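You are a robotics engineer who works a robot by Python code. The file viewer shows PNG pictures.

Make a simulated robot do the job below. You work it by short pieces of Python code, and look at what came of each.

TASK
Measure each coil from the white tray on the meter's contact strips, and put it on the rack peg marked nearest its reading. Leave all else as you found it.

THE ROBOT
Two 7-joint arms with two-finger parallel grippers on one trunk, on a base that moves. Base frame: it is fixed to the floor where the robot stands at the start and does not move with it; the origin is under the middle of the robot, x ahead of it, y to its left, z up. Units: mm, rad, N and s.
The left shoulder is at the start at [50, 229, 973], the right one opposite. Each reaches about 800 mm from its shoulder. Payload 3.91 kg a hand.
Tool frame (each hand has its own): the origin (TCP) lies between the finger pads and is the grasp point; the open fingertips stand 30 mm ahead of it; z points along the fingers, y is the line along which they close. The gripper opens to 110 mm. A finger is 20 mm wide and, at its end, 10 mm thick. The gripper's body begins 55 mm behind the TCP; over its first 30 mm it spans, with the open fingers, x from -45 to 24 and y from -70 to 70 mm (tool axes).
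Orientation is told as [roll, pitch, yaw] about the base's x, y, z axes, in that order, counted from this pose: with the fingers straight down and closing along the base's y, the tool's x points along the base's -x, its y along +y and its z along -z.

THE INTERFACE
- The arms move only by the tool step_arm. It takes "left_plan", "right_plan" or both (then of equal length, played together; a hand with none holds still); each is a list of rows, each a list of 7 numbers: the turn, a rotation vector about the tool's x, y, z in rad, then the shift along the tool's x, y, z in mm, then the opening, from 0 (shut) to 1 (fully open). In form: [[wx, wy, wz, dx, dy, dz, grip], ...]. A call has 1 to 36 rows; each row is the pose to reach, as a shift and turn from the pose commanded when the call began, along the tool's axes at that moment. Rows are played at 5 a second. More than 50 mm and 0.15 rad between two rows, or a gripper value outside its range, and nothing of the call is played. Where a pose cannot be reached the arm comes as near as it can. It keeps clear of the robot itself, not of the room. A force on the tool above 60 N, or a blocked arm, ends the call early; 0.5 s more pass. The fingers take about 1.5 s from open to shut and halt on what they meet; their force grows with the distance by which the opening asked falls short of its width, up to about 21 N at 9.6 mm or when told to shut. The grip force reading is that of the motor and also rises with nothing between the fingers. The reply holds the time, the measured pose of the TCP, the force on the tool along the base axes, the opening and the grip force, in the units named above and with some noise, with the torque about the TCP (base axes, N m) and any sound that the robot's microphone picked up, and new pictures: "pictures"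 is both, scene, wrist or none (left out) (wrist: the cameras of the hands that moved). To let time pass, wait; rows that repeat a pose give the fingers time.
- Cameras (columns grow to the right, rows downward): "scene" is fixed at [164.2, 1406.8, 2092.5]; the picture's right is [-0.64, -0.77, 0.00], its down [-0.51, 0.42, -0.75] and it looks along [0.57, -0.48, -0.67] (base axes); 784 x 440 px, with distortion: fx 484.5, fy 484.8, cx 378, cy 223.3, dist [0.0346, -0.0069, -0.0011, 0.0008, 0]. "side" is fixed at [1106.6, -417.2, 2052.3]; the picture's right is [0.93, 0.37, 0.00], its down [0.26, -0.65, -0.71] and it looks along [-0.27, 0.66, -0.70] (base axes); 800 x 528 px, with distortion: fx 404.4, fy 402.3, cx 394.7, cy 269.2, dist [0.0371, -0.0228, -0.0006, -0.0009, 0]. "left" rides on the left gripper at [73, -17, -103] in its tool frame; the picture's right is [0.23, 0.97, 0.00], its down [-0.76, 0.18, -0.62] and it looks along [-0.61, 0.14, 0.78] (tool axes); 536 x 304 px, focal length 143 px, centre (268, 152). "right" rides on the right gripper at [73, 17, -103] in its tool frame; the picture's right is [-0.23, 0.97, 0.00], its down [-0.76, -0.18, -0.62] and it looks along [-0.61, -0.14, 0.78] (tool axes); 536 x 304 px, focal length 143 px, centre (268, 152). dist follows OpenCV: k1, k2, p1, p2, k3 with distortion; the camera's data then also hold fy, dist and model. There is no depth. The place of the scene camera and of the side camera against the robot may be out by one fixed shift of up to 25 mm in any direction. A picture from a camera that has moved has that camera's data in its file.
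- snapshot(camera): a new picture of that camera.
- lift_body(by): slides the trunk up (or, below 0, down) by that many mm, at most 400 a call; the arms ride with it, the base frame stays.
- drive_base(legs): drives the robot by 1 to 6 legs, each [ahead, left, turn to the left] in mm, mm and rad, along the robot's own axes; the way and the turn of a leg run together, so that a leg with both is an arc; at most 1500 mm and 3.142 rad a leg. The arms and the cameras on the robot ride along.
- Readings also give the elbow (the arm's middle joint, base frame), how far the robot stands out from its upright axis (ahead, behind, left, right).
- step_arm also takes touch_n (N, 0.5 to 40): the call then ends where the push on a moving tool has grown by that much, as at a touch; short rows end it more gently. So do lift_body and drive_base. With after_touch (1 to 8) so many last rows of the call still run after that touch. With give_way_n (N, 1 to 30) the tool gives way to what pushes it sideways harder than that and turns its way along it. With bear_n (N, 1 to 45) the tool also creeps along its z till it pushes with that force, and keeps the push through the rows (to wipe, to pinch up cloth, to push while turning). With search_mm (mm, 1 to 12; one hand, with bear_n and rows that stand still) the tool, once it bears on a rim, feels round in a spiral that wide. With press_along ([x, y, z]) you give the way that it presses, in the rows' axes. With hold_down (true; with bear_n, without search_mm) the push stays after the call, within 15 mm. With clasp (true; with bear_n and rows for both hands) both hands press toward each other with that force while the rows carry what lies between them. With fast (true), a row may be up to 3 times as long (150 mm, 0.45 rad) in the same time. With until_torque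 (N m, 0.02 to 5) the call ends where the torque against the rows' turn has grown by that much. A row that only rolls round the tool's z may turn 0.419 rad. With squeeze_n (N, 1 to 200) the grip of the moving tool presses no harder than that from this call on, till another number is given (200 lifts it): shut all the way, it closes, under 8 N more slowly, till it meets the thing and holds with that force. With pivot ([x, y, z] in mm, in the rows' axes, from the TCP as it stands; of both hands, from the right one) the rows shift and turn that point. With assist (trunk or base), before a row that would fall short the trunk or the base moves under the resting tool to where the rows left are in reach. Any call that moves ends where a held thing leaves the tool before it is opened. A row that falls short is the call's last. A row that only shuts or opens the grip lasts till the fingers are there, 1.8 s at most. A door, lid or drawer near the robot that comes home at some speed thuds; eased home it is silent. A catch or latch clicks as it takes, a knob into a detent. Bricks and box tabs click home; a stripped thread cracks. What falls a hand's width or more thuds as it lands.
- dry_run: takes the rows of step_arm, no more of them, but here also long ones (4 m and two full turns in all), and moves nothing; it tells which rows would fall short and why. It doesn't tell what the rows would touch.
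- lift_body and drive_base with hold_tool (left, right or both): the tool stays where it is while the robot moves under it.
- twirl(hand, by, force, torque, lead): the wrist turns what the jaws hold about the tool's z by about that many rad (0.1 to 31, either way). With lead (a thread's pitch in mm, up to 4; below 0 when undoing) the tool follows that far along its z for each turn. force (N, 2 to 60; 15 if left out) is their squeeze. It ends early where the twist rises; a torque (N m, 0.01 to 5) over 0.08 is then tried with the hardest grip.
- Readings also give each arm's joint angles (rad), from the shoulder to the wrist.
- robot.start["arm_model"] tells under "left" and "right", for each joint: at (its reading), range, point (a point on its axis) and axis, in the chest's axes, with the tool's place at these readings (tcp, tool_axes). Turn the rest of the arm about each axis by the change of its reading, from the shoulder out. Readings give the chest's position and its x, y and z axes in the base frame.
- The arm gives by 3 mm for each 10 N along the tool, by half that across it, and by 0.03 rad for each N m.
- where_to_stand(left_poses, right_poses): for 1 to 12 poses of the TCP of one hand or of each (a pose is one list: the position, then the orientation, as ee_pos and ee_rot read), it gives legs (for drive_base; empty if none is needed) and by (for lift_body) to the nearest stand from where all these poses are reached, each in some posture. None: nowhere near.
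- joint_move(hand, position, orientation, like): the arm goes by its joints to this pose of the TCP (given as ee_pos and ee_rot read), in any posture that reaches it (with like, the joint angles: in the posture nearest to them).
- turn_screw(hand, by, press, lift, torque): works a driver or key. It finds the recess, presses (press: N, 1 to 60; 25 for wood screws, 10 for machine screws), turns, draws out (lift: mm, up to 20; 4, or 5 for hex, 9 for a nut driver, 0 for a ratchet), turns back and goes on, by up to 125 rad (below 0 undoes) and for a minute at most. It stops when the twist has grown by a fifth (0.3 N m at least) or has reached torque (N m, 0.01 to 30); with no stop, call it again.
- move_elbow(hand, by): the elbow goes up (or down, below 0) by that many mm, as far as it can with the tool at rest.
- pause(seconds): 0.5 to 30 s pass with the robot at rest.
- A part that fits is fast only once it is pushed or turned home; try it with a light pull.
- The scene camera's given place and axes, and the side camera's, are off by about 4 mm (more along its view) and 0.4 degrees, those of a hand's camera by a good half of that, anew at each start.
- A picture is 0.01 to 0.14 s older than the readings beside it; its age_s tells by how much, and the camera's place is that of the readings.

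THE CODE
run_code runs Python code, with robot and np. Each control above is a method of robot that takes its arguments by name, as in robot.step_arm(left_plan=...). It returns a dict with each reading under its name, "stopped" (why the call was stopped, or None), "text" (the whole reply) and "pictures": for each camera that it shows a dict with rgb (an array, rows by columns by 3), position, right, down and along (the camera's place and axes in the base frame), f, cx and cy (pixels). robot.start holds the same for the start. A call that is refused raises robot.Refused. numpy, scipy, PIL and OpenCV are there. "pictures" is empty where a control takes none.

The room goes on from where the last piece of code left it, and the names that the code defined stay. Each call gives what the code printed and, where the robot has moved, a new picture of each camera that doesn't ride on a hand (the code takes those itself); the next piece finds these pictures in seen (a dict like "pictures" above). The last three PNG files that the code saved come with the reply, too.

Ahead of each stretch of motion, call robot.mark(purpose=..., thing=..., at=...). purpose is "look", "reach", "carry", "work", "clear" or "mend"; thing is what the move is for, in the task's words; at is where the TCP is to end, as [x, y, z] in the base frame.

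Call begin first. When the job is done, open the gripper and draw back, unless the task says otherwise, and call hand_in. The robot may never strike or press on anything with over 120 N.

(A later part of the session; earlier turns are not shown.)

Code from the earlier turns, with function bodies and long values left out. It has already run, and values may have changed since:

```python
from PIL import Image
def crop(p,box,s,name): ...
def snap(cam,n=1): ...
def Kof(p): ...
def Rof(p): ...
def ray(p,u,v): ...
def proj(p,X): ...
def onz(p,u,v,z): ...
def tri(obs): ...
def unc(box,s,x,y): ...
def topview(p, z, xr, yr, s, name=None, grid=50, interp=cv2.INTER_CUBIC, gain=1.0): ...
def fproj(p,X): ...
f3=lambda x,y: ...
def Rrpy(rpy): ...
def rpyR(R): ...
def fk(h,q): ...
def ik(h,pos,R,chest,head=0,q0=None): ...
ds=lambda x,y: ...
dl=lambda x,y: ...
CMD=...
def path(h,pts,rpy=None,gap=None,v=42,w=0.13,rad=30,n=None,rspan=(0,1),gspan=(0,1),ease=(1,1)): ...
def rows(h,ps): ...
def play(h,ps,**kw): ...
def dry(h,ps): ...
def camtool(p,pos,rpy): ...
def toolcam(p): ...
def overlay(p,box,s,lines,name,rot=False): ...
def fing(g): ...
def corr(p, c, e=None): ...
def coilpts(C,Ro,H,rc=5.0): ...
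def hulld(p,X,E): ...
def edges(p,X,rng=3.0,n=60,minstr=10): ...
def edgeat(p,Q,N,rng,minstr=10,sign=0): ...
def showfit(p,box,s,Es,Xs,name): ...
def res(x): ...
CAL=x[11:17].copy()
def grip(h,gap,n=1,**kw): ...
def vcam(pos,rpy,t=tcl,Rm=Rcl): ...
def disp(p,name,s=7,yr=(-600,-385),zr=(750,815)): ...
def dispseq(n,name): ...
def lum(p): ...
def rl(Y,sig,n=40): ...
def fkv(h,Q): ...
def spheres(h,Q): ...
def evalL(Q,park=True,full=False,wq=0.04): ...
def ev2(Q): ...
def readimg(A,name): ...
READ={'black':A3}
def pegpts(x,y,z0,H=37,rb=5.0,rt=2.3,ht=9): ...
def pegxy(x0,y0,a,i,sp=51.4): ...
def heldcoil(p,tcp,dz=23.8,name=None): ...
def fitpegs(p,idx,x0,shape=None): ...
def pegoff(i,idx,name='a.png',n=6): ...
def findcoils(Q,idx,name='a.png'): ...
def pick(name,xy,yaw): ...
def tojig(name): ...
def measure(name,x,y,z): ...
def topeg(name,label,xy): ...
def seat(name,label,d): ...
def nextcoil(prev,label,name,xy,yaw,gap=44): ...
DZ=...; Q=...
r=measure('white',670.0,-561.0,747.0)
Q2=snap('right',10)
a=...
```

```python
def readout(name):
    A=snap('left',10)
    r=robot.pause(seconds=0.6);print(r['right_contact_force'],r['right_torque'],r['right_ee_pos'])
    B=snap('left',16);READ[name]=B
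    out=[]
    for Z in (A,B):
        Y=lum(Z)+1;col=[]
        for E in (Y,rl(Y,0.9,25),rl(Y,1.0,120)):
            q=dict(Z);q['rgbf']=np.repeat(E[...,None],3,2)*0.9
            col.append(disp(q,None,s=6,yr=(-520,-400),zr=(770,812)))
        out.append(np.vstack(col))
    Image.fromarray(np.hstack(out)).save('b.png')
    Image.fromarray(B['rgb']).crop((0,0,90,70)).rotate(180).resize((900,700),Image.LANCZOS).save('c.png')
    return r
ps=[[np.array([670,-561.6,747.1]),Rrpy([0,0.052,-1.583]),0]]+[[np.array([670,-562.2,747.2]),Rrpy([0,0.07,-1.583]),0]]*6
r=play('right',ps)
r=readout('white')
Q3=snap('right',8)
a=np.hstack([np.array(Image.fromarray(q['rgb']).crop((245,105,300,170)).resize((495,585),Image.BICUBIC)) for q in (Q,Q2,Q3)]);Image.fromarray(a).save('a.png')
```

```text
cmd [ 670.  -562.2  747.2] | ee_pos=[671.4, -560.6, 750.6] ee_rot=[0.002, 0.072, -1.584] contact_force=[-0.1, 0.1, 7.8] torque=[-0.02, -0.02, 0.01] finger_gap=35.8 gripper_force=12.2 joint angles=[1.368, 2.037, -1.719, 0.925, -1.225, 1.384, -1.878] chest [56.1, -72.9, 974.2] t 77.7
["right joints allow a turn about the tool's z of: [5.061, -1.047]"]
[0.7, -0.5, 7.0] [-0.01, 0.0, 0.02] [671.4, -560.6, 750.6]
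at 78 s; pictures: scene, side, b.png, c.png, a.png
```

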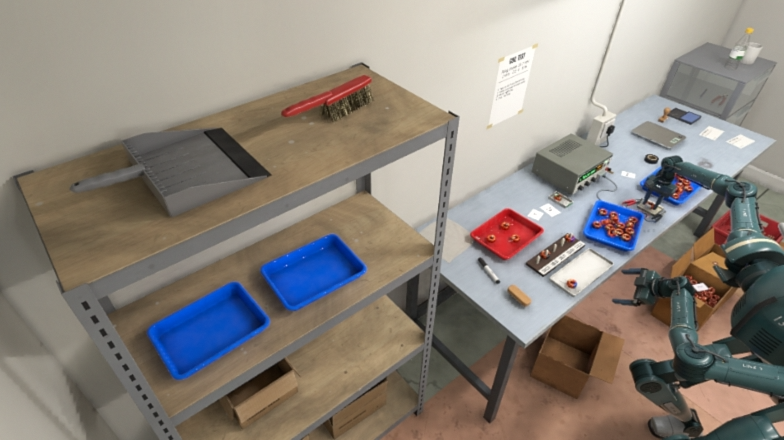

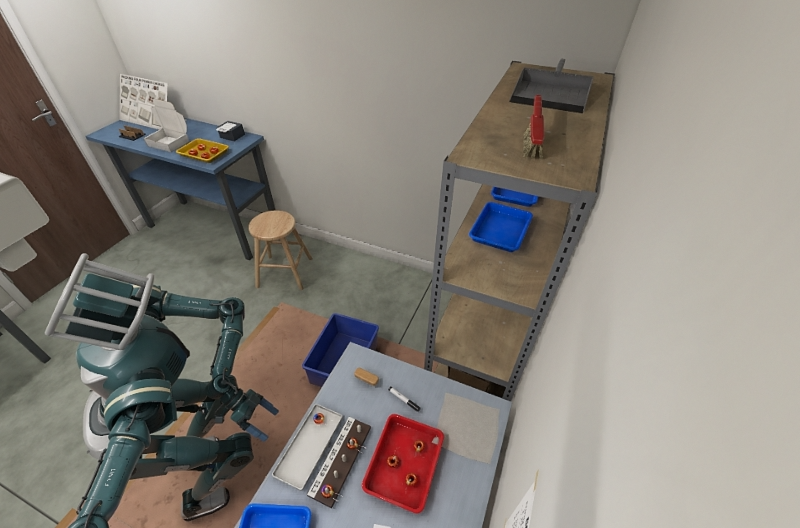

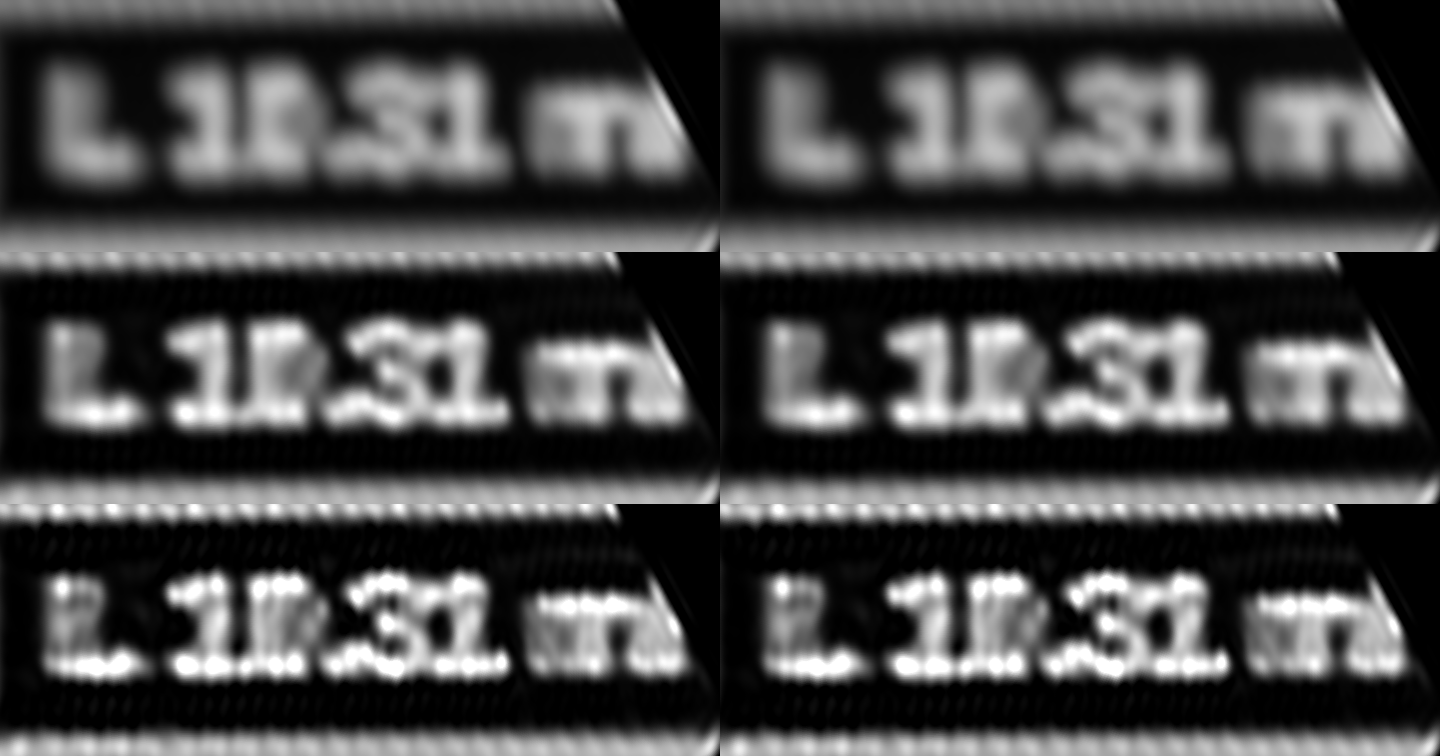

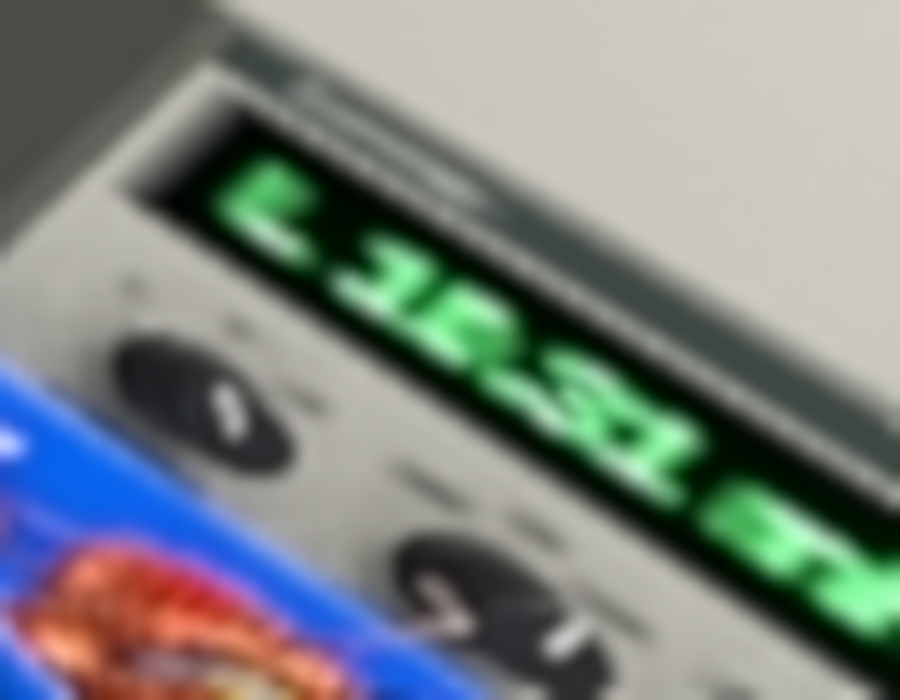

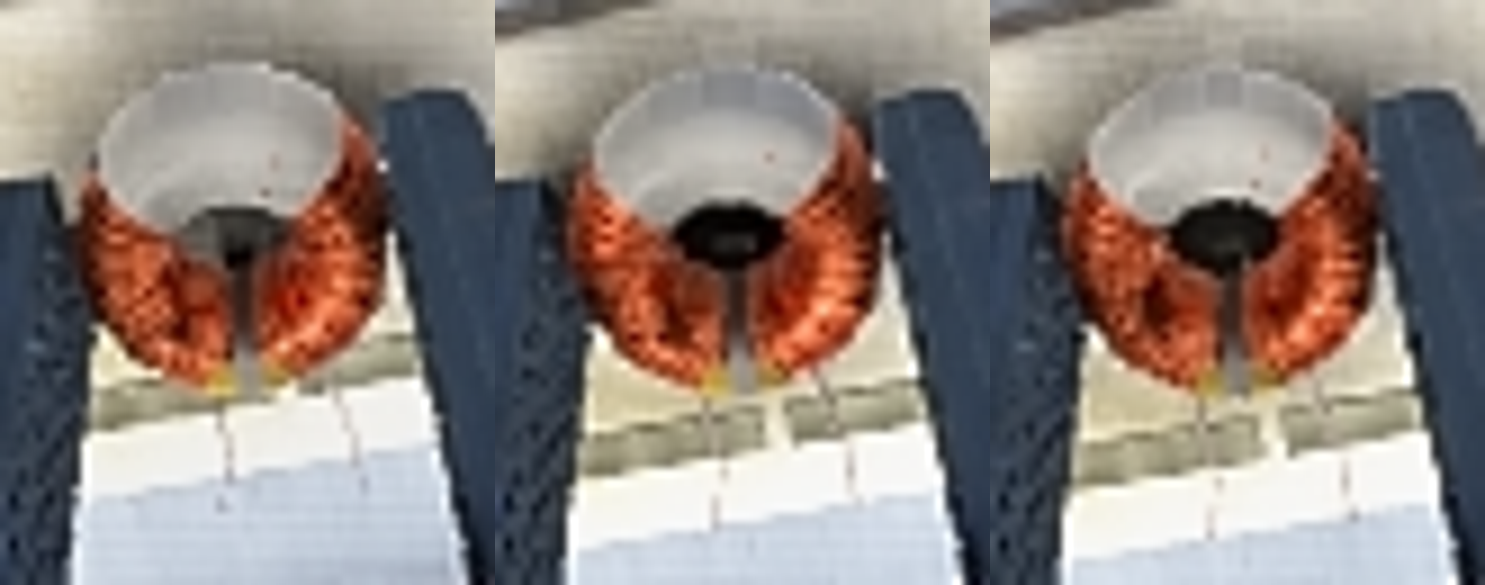

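```python
def topeg(name,label,xy,pitch,zh=794):
    p0=CMD['right'][0]
    ps=path('right',[[p0[0],p0[1],821],[xy[0],xy[1],821],[xy[0],xy[1],zh]],[0,pitch,-0.02],v=46,rspan=(0.08,0.93))
    t=robot.dry_run(right_plan=rows('right',ps+[[np.array([xy[0]+3,xy[1]+2,z]),ps[-1][1],0] for z in (770,745)]))['text'];print(t)
    if not t.startswith('every row'): return None
    robot.mark(purpose="carry",thing=f"{name}-marked coil to the rack peg marked {label}",at=[xy[0],xy[1],751])
    return play('right',ps)
DZ=25.2
r=topeg('white','10.3',(778.2,88.2),0.055)
if r:
    d,Q=pegoff(0,[2,3])
    crop(Q,(0,0,536,304),3,'b.png')
```

```text
every row is in reach
cmd [778.2  88.2 794. ] | ee_pos=[778.6, 88.5, 794.5] ee_rot=[0.003, 0.054, -0.021] contact_force=[-0.3, 0.5, -0.9] torque=[-0.02, -0.02, -0.04] finger_gap=35.8 gripper_force=12.4 joint angles=[1.466, 0.63, -1.152, 0.595, -1.876, 1.731, -2.349] chest [56.6, -73.3, 974.5] t 82.8
["right joints allow a turn about the tool's z of: [5.411, -0.524]"]
tcp [778.99  88.88 794.92] pegs [777.92  90.16  -0.02 715.98] coil [777.44  89.29 769.72] offset [0.48 0.87]
at 83 s; pictures: scene, side, a.png, b.png
```

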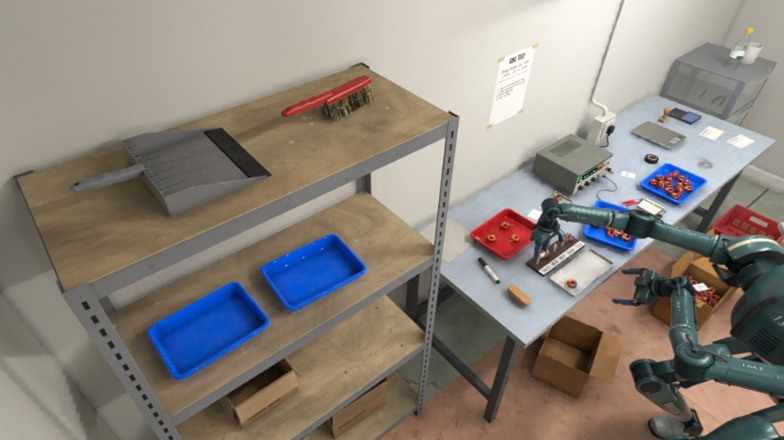

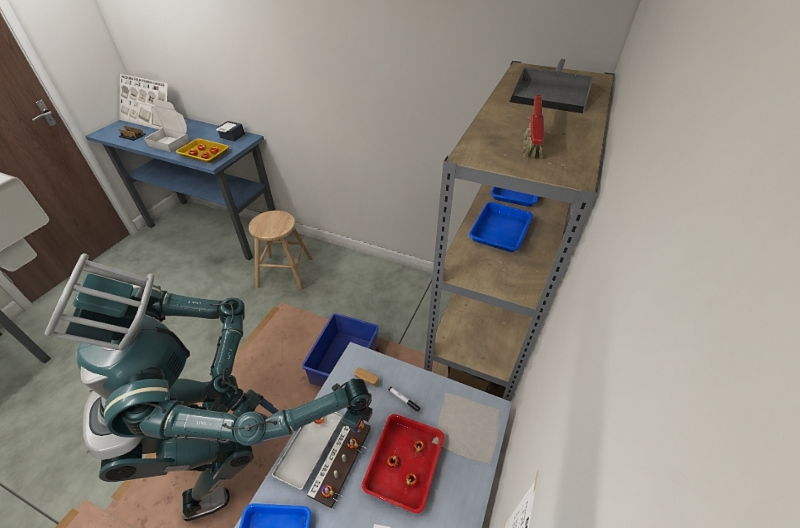

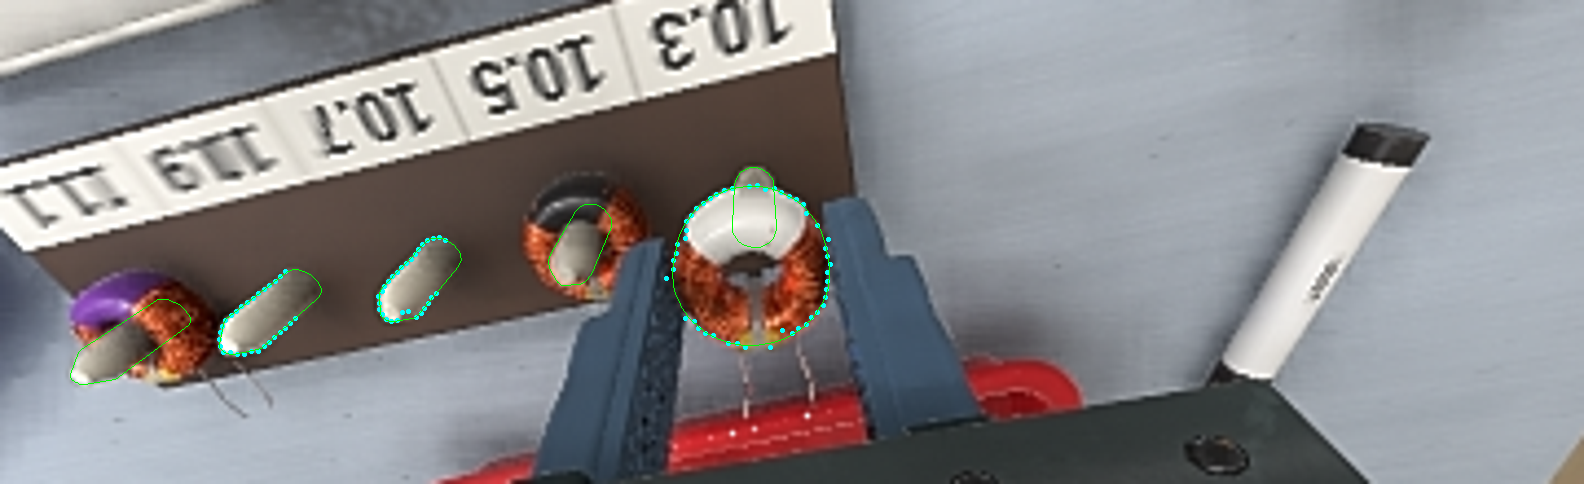

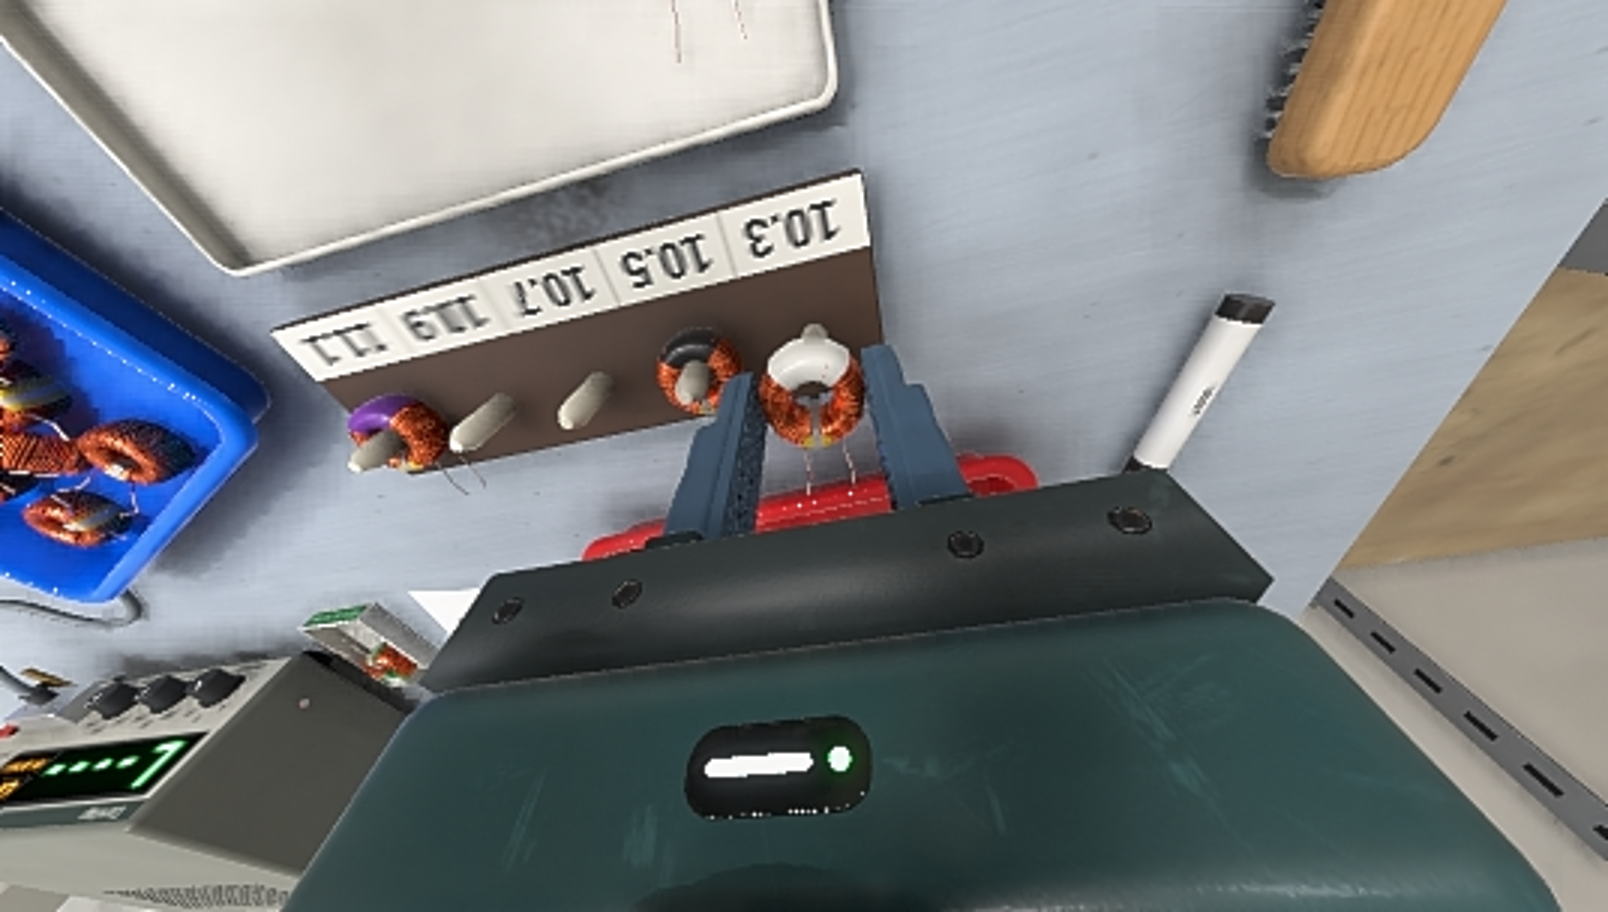

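```python
r=seat('white','10.3',np.array([0.1,0.6]))
```

```text
stopped in row 14 (right hand): the force on the tool changed by as much as was asked; the commanded pose now lies on the row's line, as far along as the tool got stopped in row 14 (right hand): the force on the tool changed by as much as was asked; the commanded pose now lies on the row's line, as far along as the tool got [778.6, 90.5, 753.2] [-0.6, 0.4, -0.2] 35.8
at 86 s; pictures: scene, side, a.png
```

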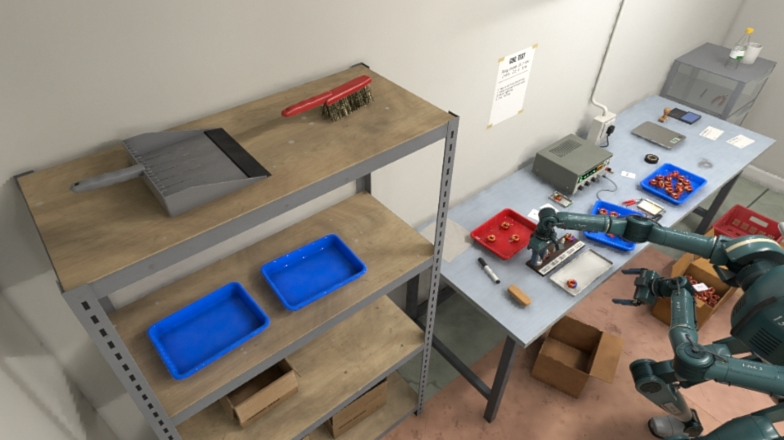

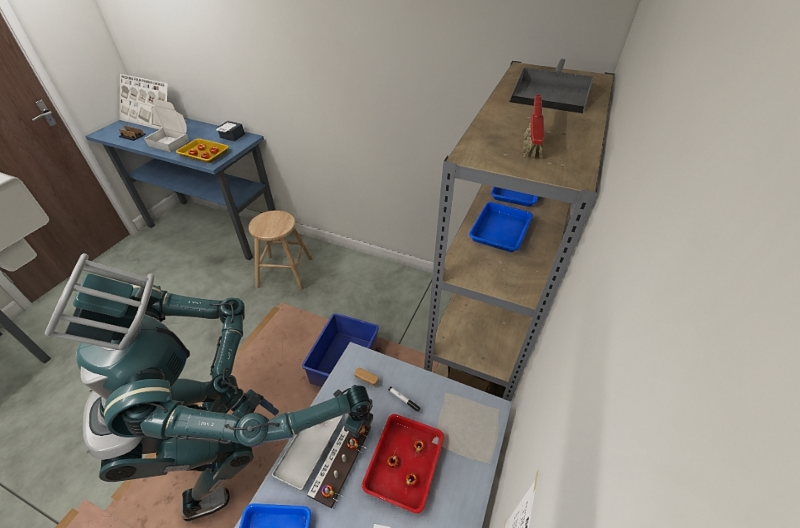

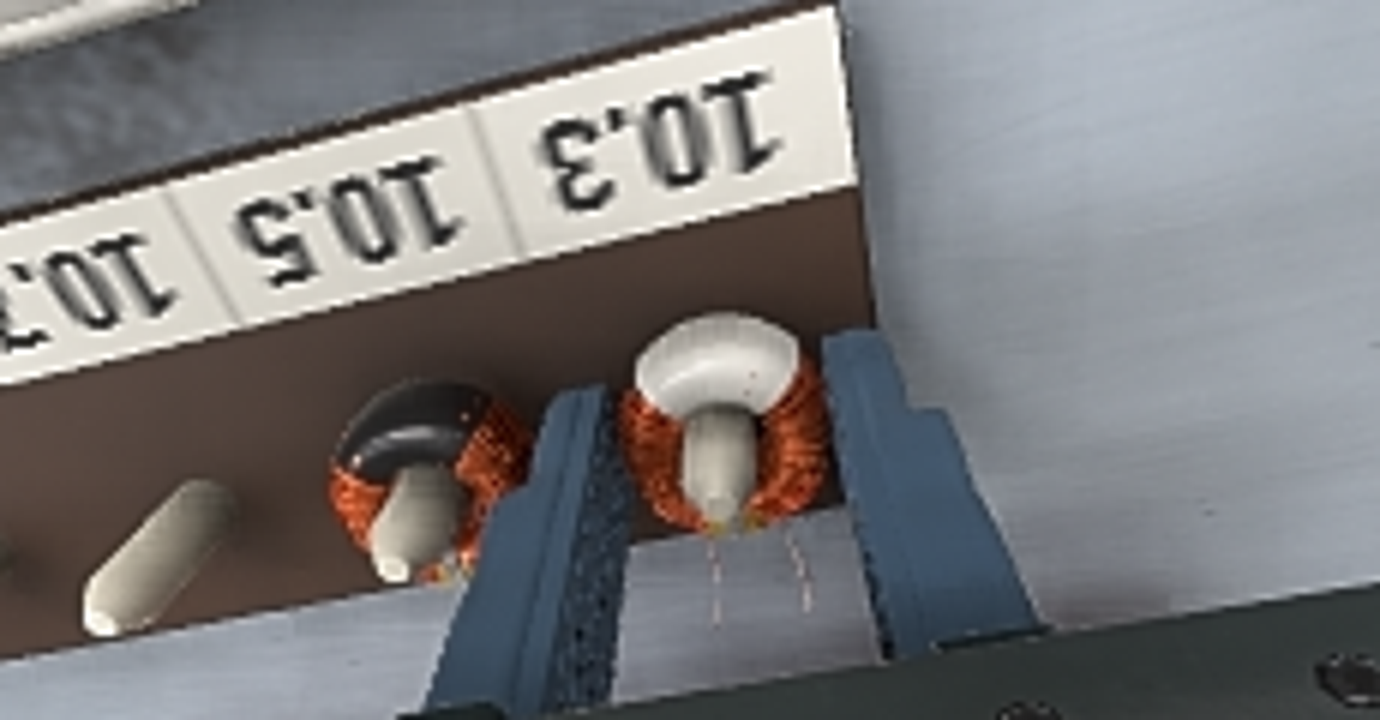

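```python
CMD['right'][0]=CMD['right'][0]-[0,0,0.8]
r=nextcoil('white','10.3','blue',(628,74.3),0.06,gap=40.5)
Q=snap('right',6);o,tcp=findcoils(Q,[0])
topview(corr(Q,CAL),706.5,(575,830),(-150,130),4,'c.png',grid=10)
```

```text
cmd [778.3  88.8 753.2] | ee_pos=[778.8, 89.2, 753.0] ee_rot=[0.005, 0.054, -0.021] contact_force=[1.3, -0.4, 0.2] torque=[0.02, -0.03, -0.02] finger_gap=40.7 gripper_force=0.0 joint angles=[1.395, 0.621, -1.155, 0.579, -1.869, 1.653, -2.356] chest [56.5, -73.3, 974.5] t 86.7
["right joints allow a turn about the tool's z of: [5.411, -0.524]"]
cmd [628.   74.3 776. ] | ee_pos=[627.7, 74.1, 775.7] ee_rot=[0.0, 0.001, 0.058] contact_force=[-0.6, -0.3, 0.2] torque=[0.0, 0.0, 0.01] finger_gap=43.4 gripper_force=0.0 joint angles=[1.223, 0.967, -1.112, 1.614, -1.761, 1.744, -1.773] chest [56.6, -73.2, 974.5] t 89.1
["right joints allow a turn about the tool's z of: [4.887, -1.222]"]
0 [626.88  76.51 714.95] rel [  0.5    1.19 -60.37]
tcp [626.38  75.32 775.31]
at 89 s; pictures: scene, side, a.png, c.png
```

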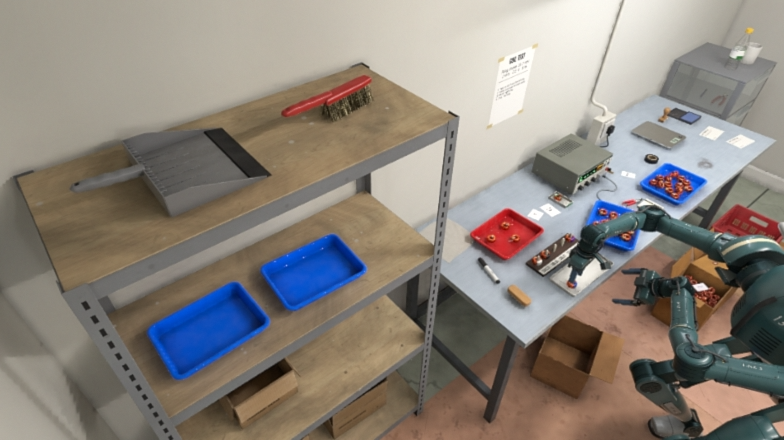

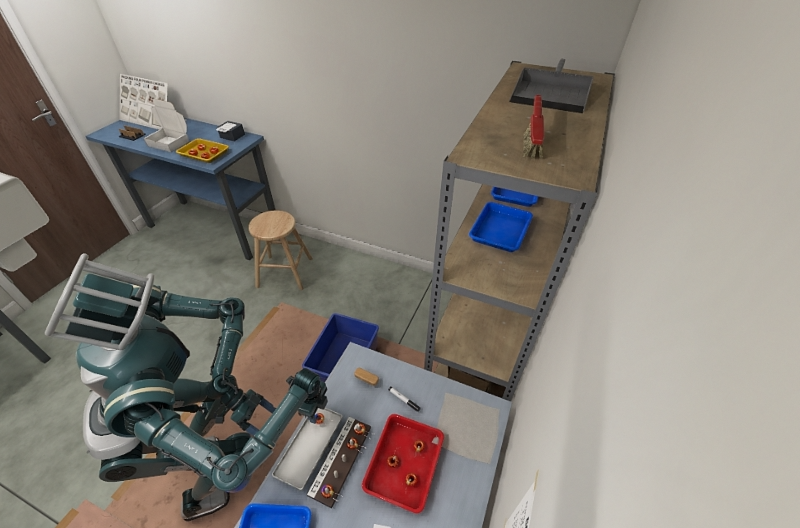

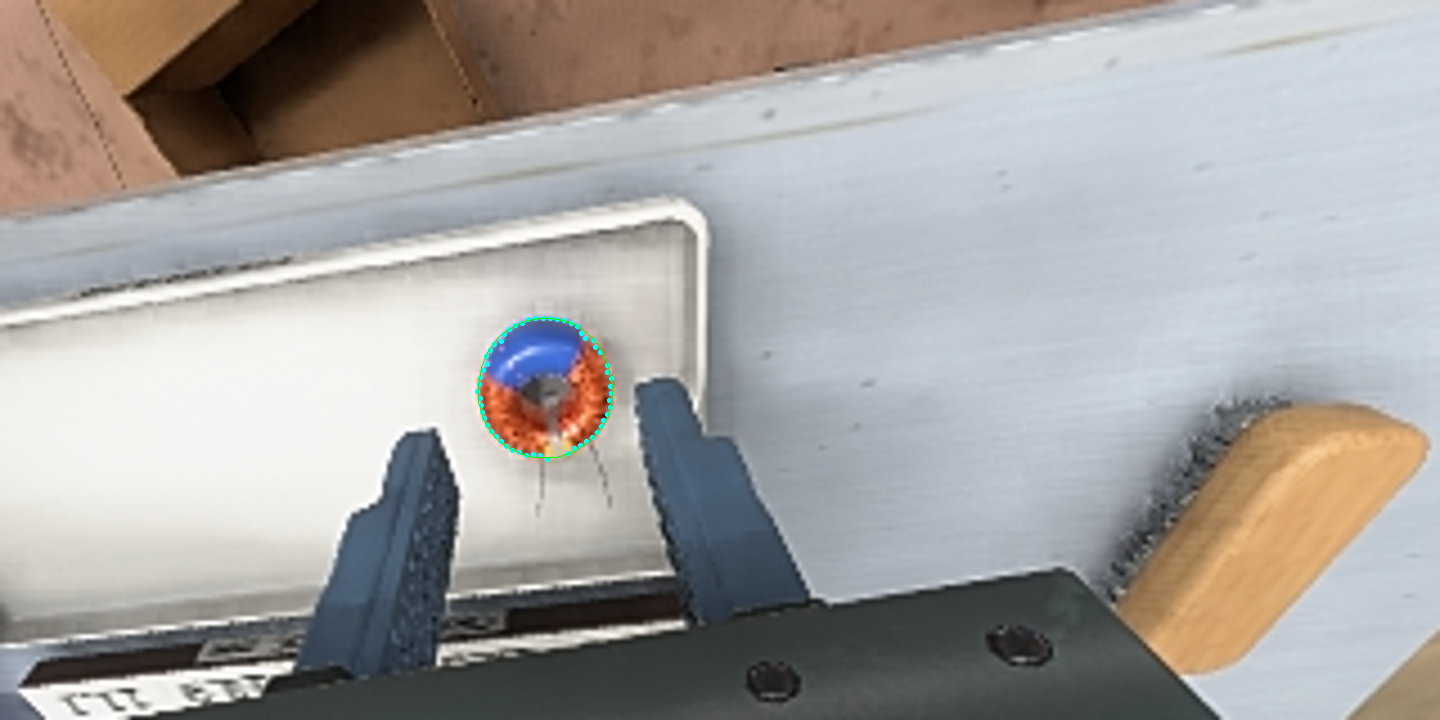

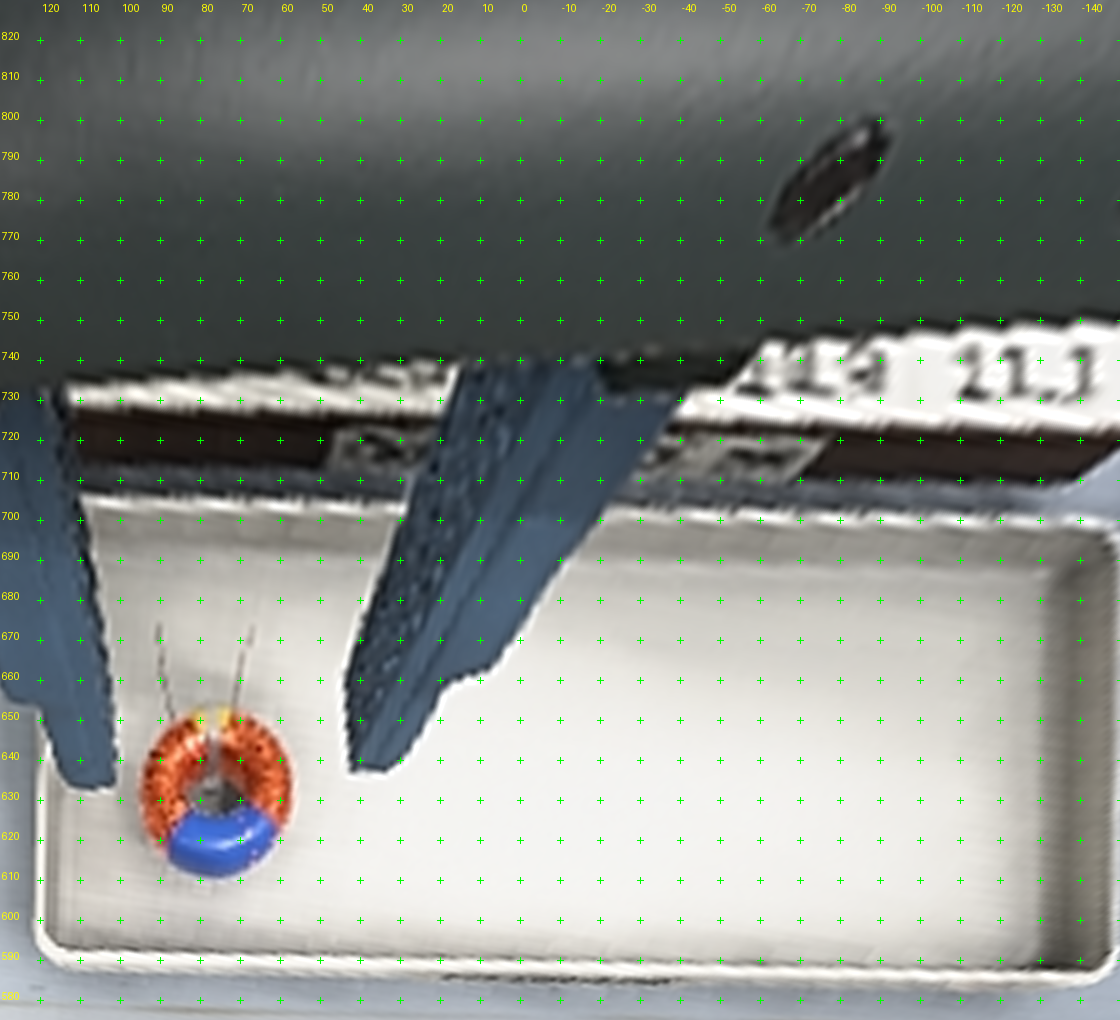

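```python
r=pick('blue',(628.2,74.6),0.075)
if r:
    zg=r['right_ee_pos'][2];DZ=zg-715
    p0=CMD['right'][0]
    robot.mark(purpose="carry",thing="blue-marked coil to the meter's contact strips",at=[669.8,-561,747])
    r=play('right',path('right',[[p0[0],p0[1],820],[669.8,-561,820],[669.8,-561,759]],[0,0.02,-1.583],v=45,rspan=(0.08,0.88)))
    Q=snap('right',6);print(heldcoil(corr(toolcam(Q),CAL),[0,0,0],DZ)[0])
    crop(Q,(215,65,340,175),8,'a.png');topview(corr(Q,CAL),714,(600,750),(-640,-500),6,'b.png',grid=10)
```

```text
cmd [628.2  74.6 738.8] | ee_pos=[629.3, 73.7, 738.6] ee_rot=[0.001, 0.002, 0.075] contact_force=[-0.6, -0.4, -0.5] torque=[-0.01, 0.01, -0.01] finger_gap=43.4 gripper_force=0.1 joint angles=[1.159, 0.967, -1.138, 1.6, -1.798, 1.662, -1.803] chest [56.6, -73.3, 974.5] t 90.9
["right joints allow a turn about the tool's z of: [4.887, -1.222]"]
cmd [628.2  74.6 738.8] | ee_pos=[629.3, 73.7, 738.5] ee_rot=[0.001, 0.0, 0.075] contact_force=[-0.6, -1.5, -0.6] torque=[0.03, -0.03, 0.01] finger_gap=36.0 gripper_force=12.5 joint angles=[1.159, 0.965, -1.138, 1.6, -1.798, 1.662, -1.803] chest [56.5, -73.3, 974.5] t 91.8
["right joints allow a turn about the tool's z of: [4.887, -1.222]"]
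cmd [ 669.8 -561.   759. ] | ee_pos=[668.9, -561.6, 758.8] ee_rot=[-0.001, 0.023, -1.581] contact_force=[0.5, 0.0, 0.0] torque=[-0.02, 0.03, 0.01] finger_gap=36.0 gripper_force=12.4 joint angles=[1.279, 2.054, -1.674, 0.986, -1.23, 1.358, -1.836] chest [56.6, -73.3, 974.5] t 96.2
["right joints allow a turn about the tool's z of: [5.585, -1.222]"]
[  0.26   0.33 -23.5 ]
at 96 s; pictures: scene, side, a.png, b.png
```

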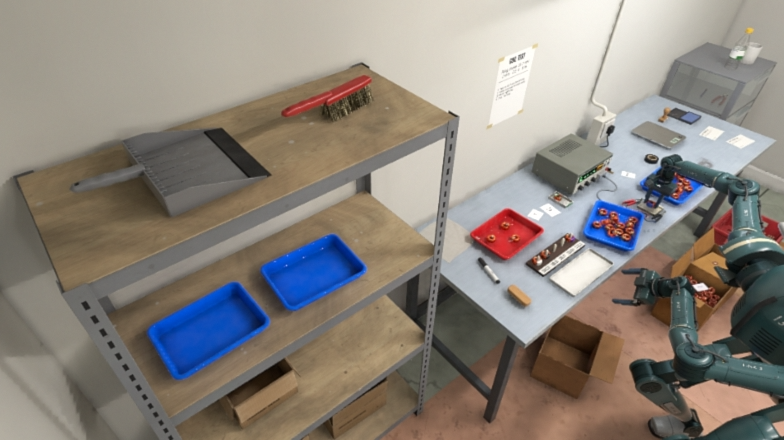

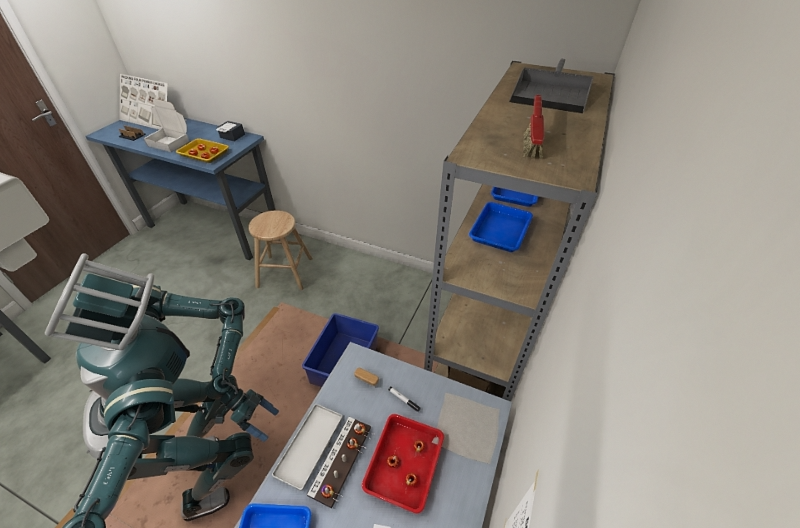

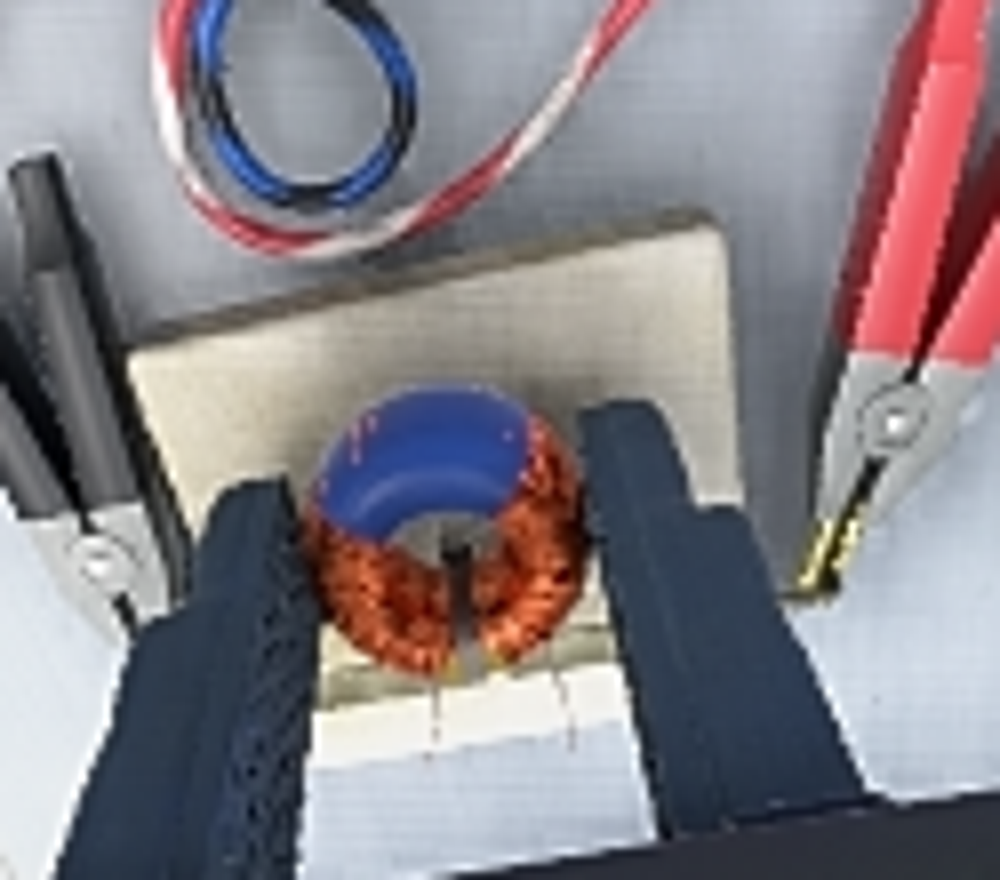

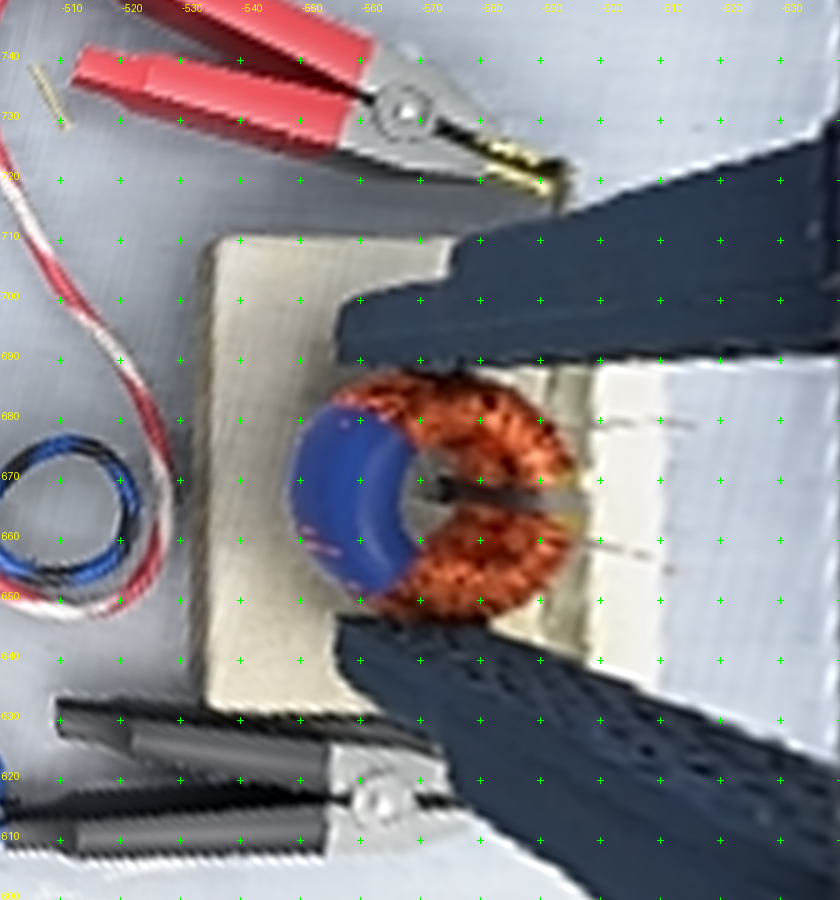

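```python
robot.mark(purpose="work",thing="blue-marked coil's leads onto the meter's contact strips",at=[670,-561.5,747])
seq=[(756.5,.02),(753.5,.02),(751,.02),(749.3,.02),(748.1,.02),(747.3,.025),(747,.035),(747,.048)]+[(747,.055)]*6
ps=[[np.array([670,-560.5-33*(a-.02),z]),Rrpy([0,a,-1.583]),0] for z,a in seq]
r=play('right',ps)
r=readout('blue')
```

```text
cmd [ 670.   -561.65  747.  ] | ee_pos=[670.5, -560.5, 748.0] ee_rot=[0.0, 0.049, -1.581] contact_force=[0.5, 1.1, 2.5] torque=[-0.03, -0.04, 0.0] finger_gap=36.0 gripper_force=12.4 joint angles=[1.311, 2.039, -1.723, 0.953, -1.197, 1.346, -1.866] chest [56.4, -73.1, 974.5] t 99.1
["right joints allow a turn about the tool's z of: [5.411, -1.047]"]
[-0.1, 0.2, 2.7] [-0.01, -0.01, 0.0] [670.5, -560.5, 748.0]
at 100 s; pictures: scene, side, b.png, c.png
```

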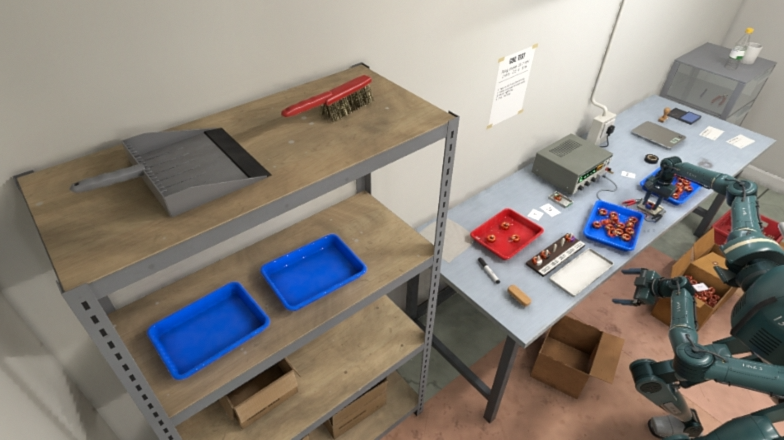

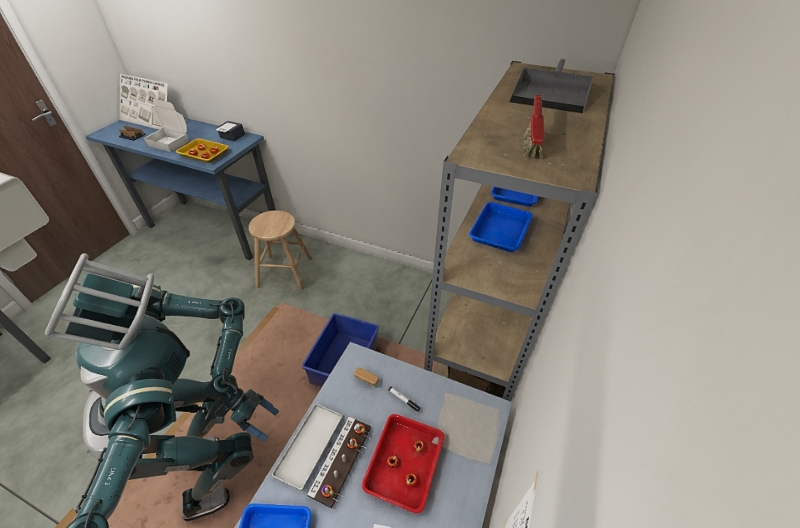

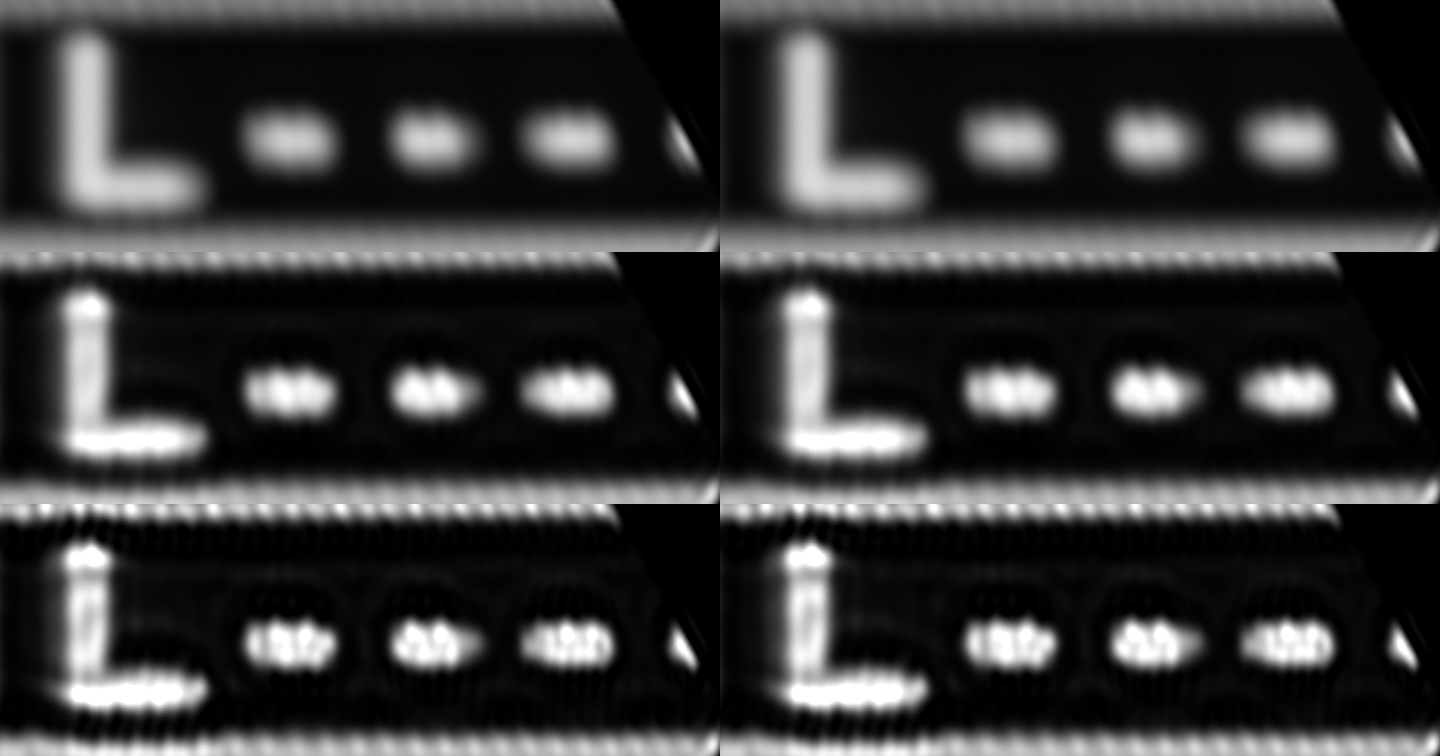

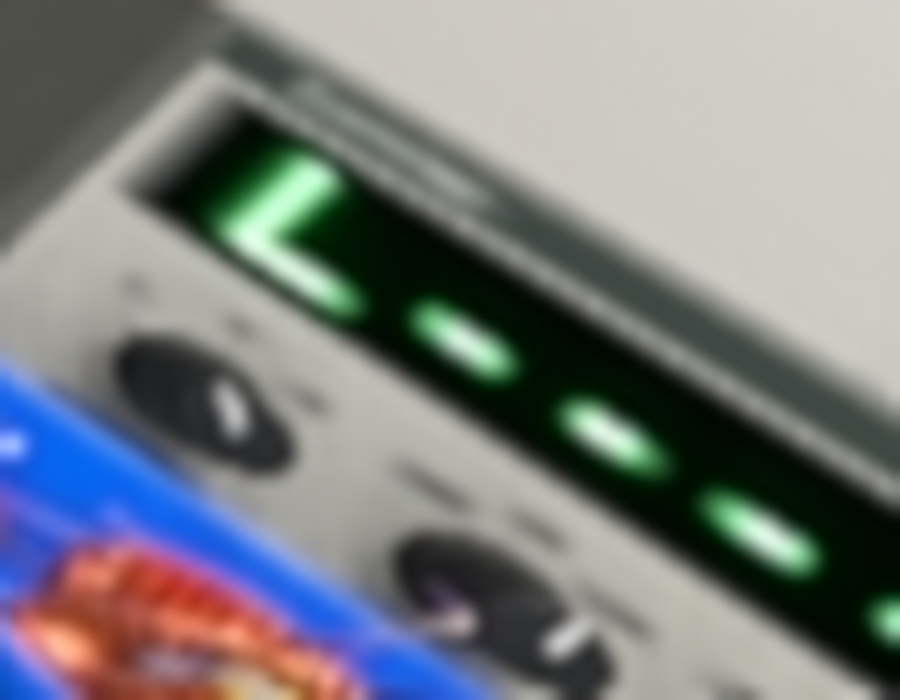

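```python
Q2=snap('right',8)
ps=[[np.array([670,-562.0,746.5]),Rrpy([0,0.067,-1.583]),0]]+[[np.array([670,-562.4,746.1]),Rrpy([0,0.078,-1.583]),0]]*6
r=play('right',ps)
r=readout('blue')
Q3=snap('right',8)
a=np.hstack([np.array(Image.fromarray(q['rgb']).crop((245,105,300,170)).resize((495,585),Image.BICUBIC)) for q in (Q,Q2,Q3)]);Image.fromarray(a).save('a.png')
```

```text
cmd [ 670.  -562.4  746.1] | ee_pos=[669.7, -561.1, 748.4] ee_rot=[0.001, 0.078, -1.582] contact_force=[0.0, -0.4, 3.6] torque=[-0.06, 0.01, 0.0] finger_gap=36.0 gripper_force=12.0 joint angles=[1.332, 2.03, -1.735, 0.916, -1.173, 1.363, -1.897] chest [56.2, -73.0, 974.6] t 101.2
["right joints allow a turn about the tool's z of: [5.411, -1.047]"]
[-0.3, 0.8, 4.3] [-0.05, 0.06, 0.0] [669.7, -561.1, 748.4]
at 102 s; pictures: scene, side, b.png, c.png, a.png
```

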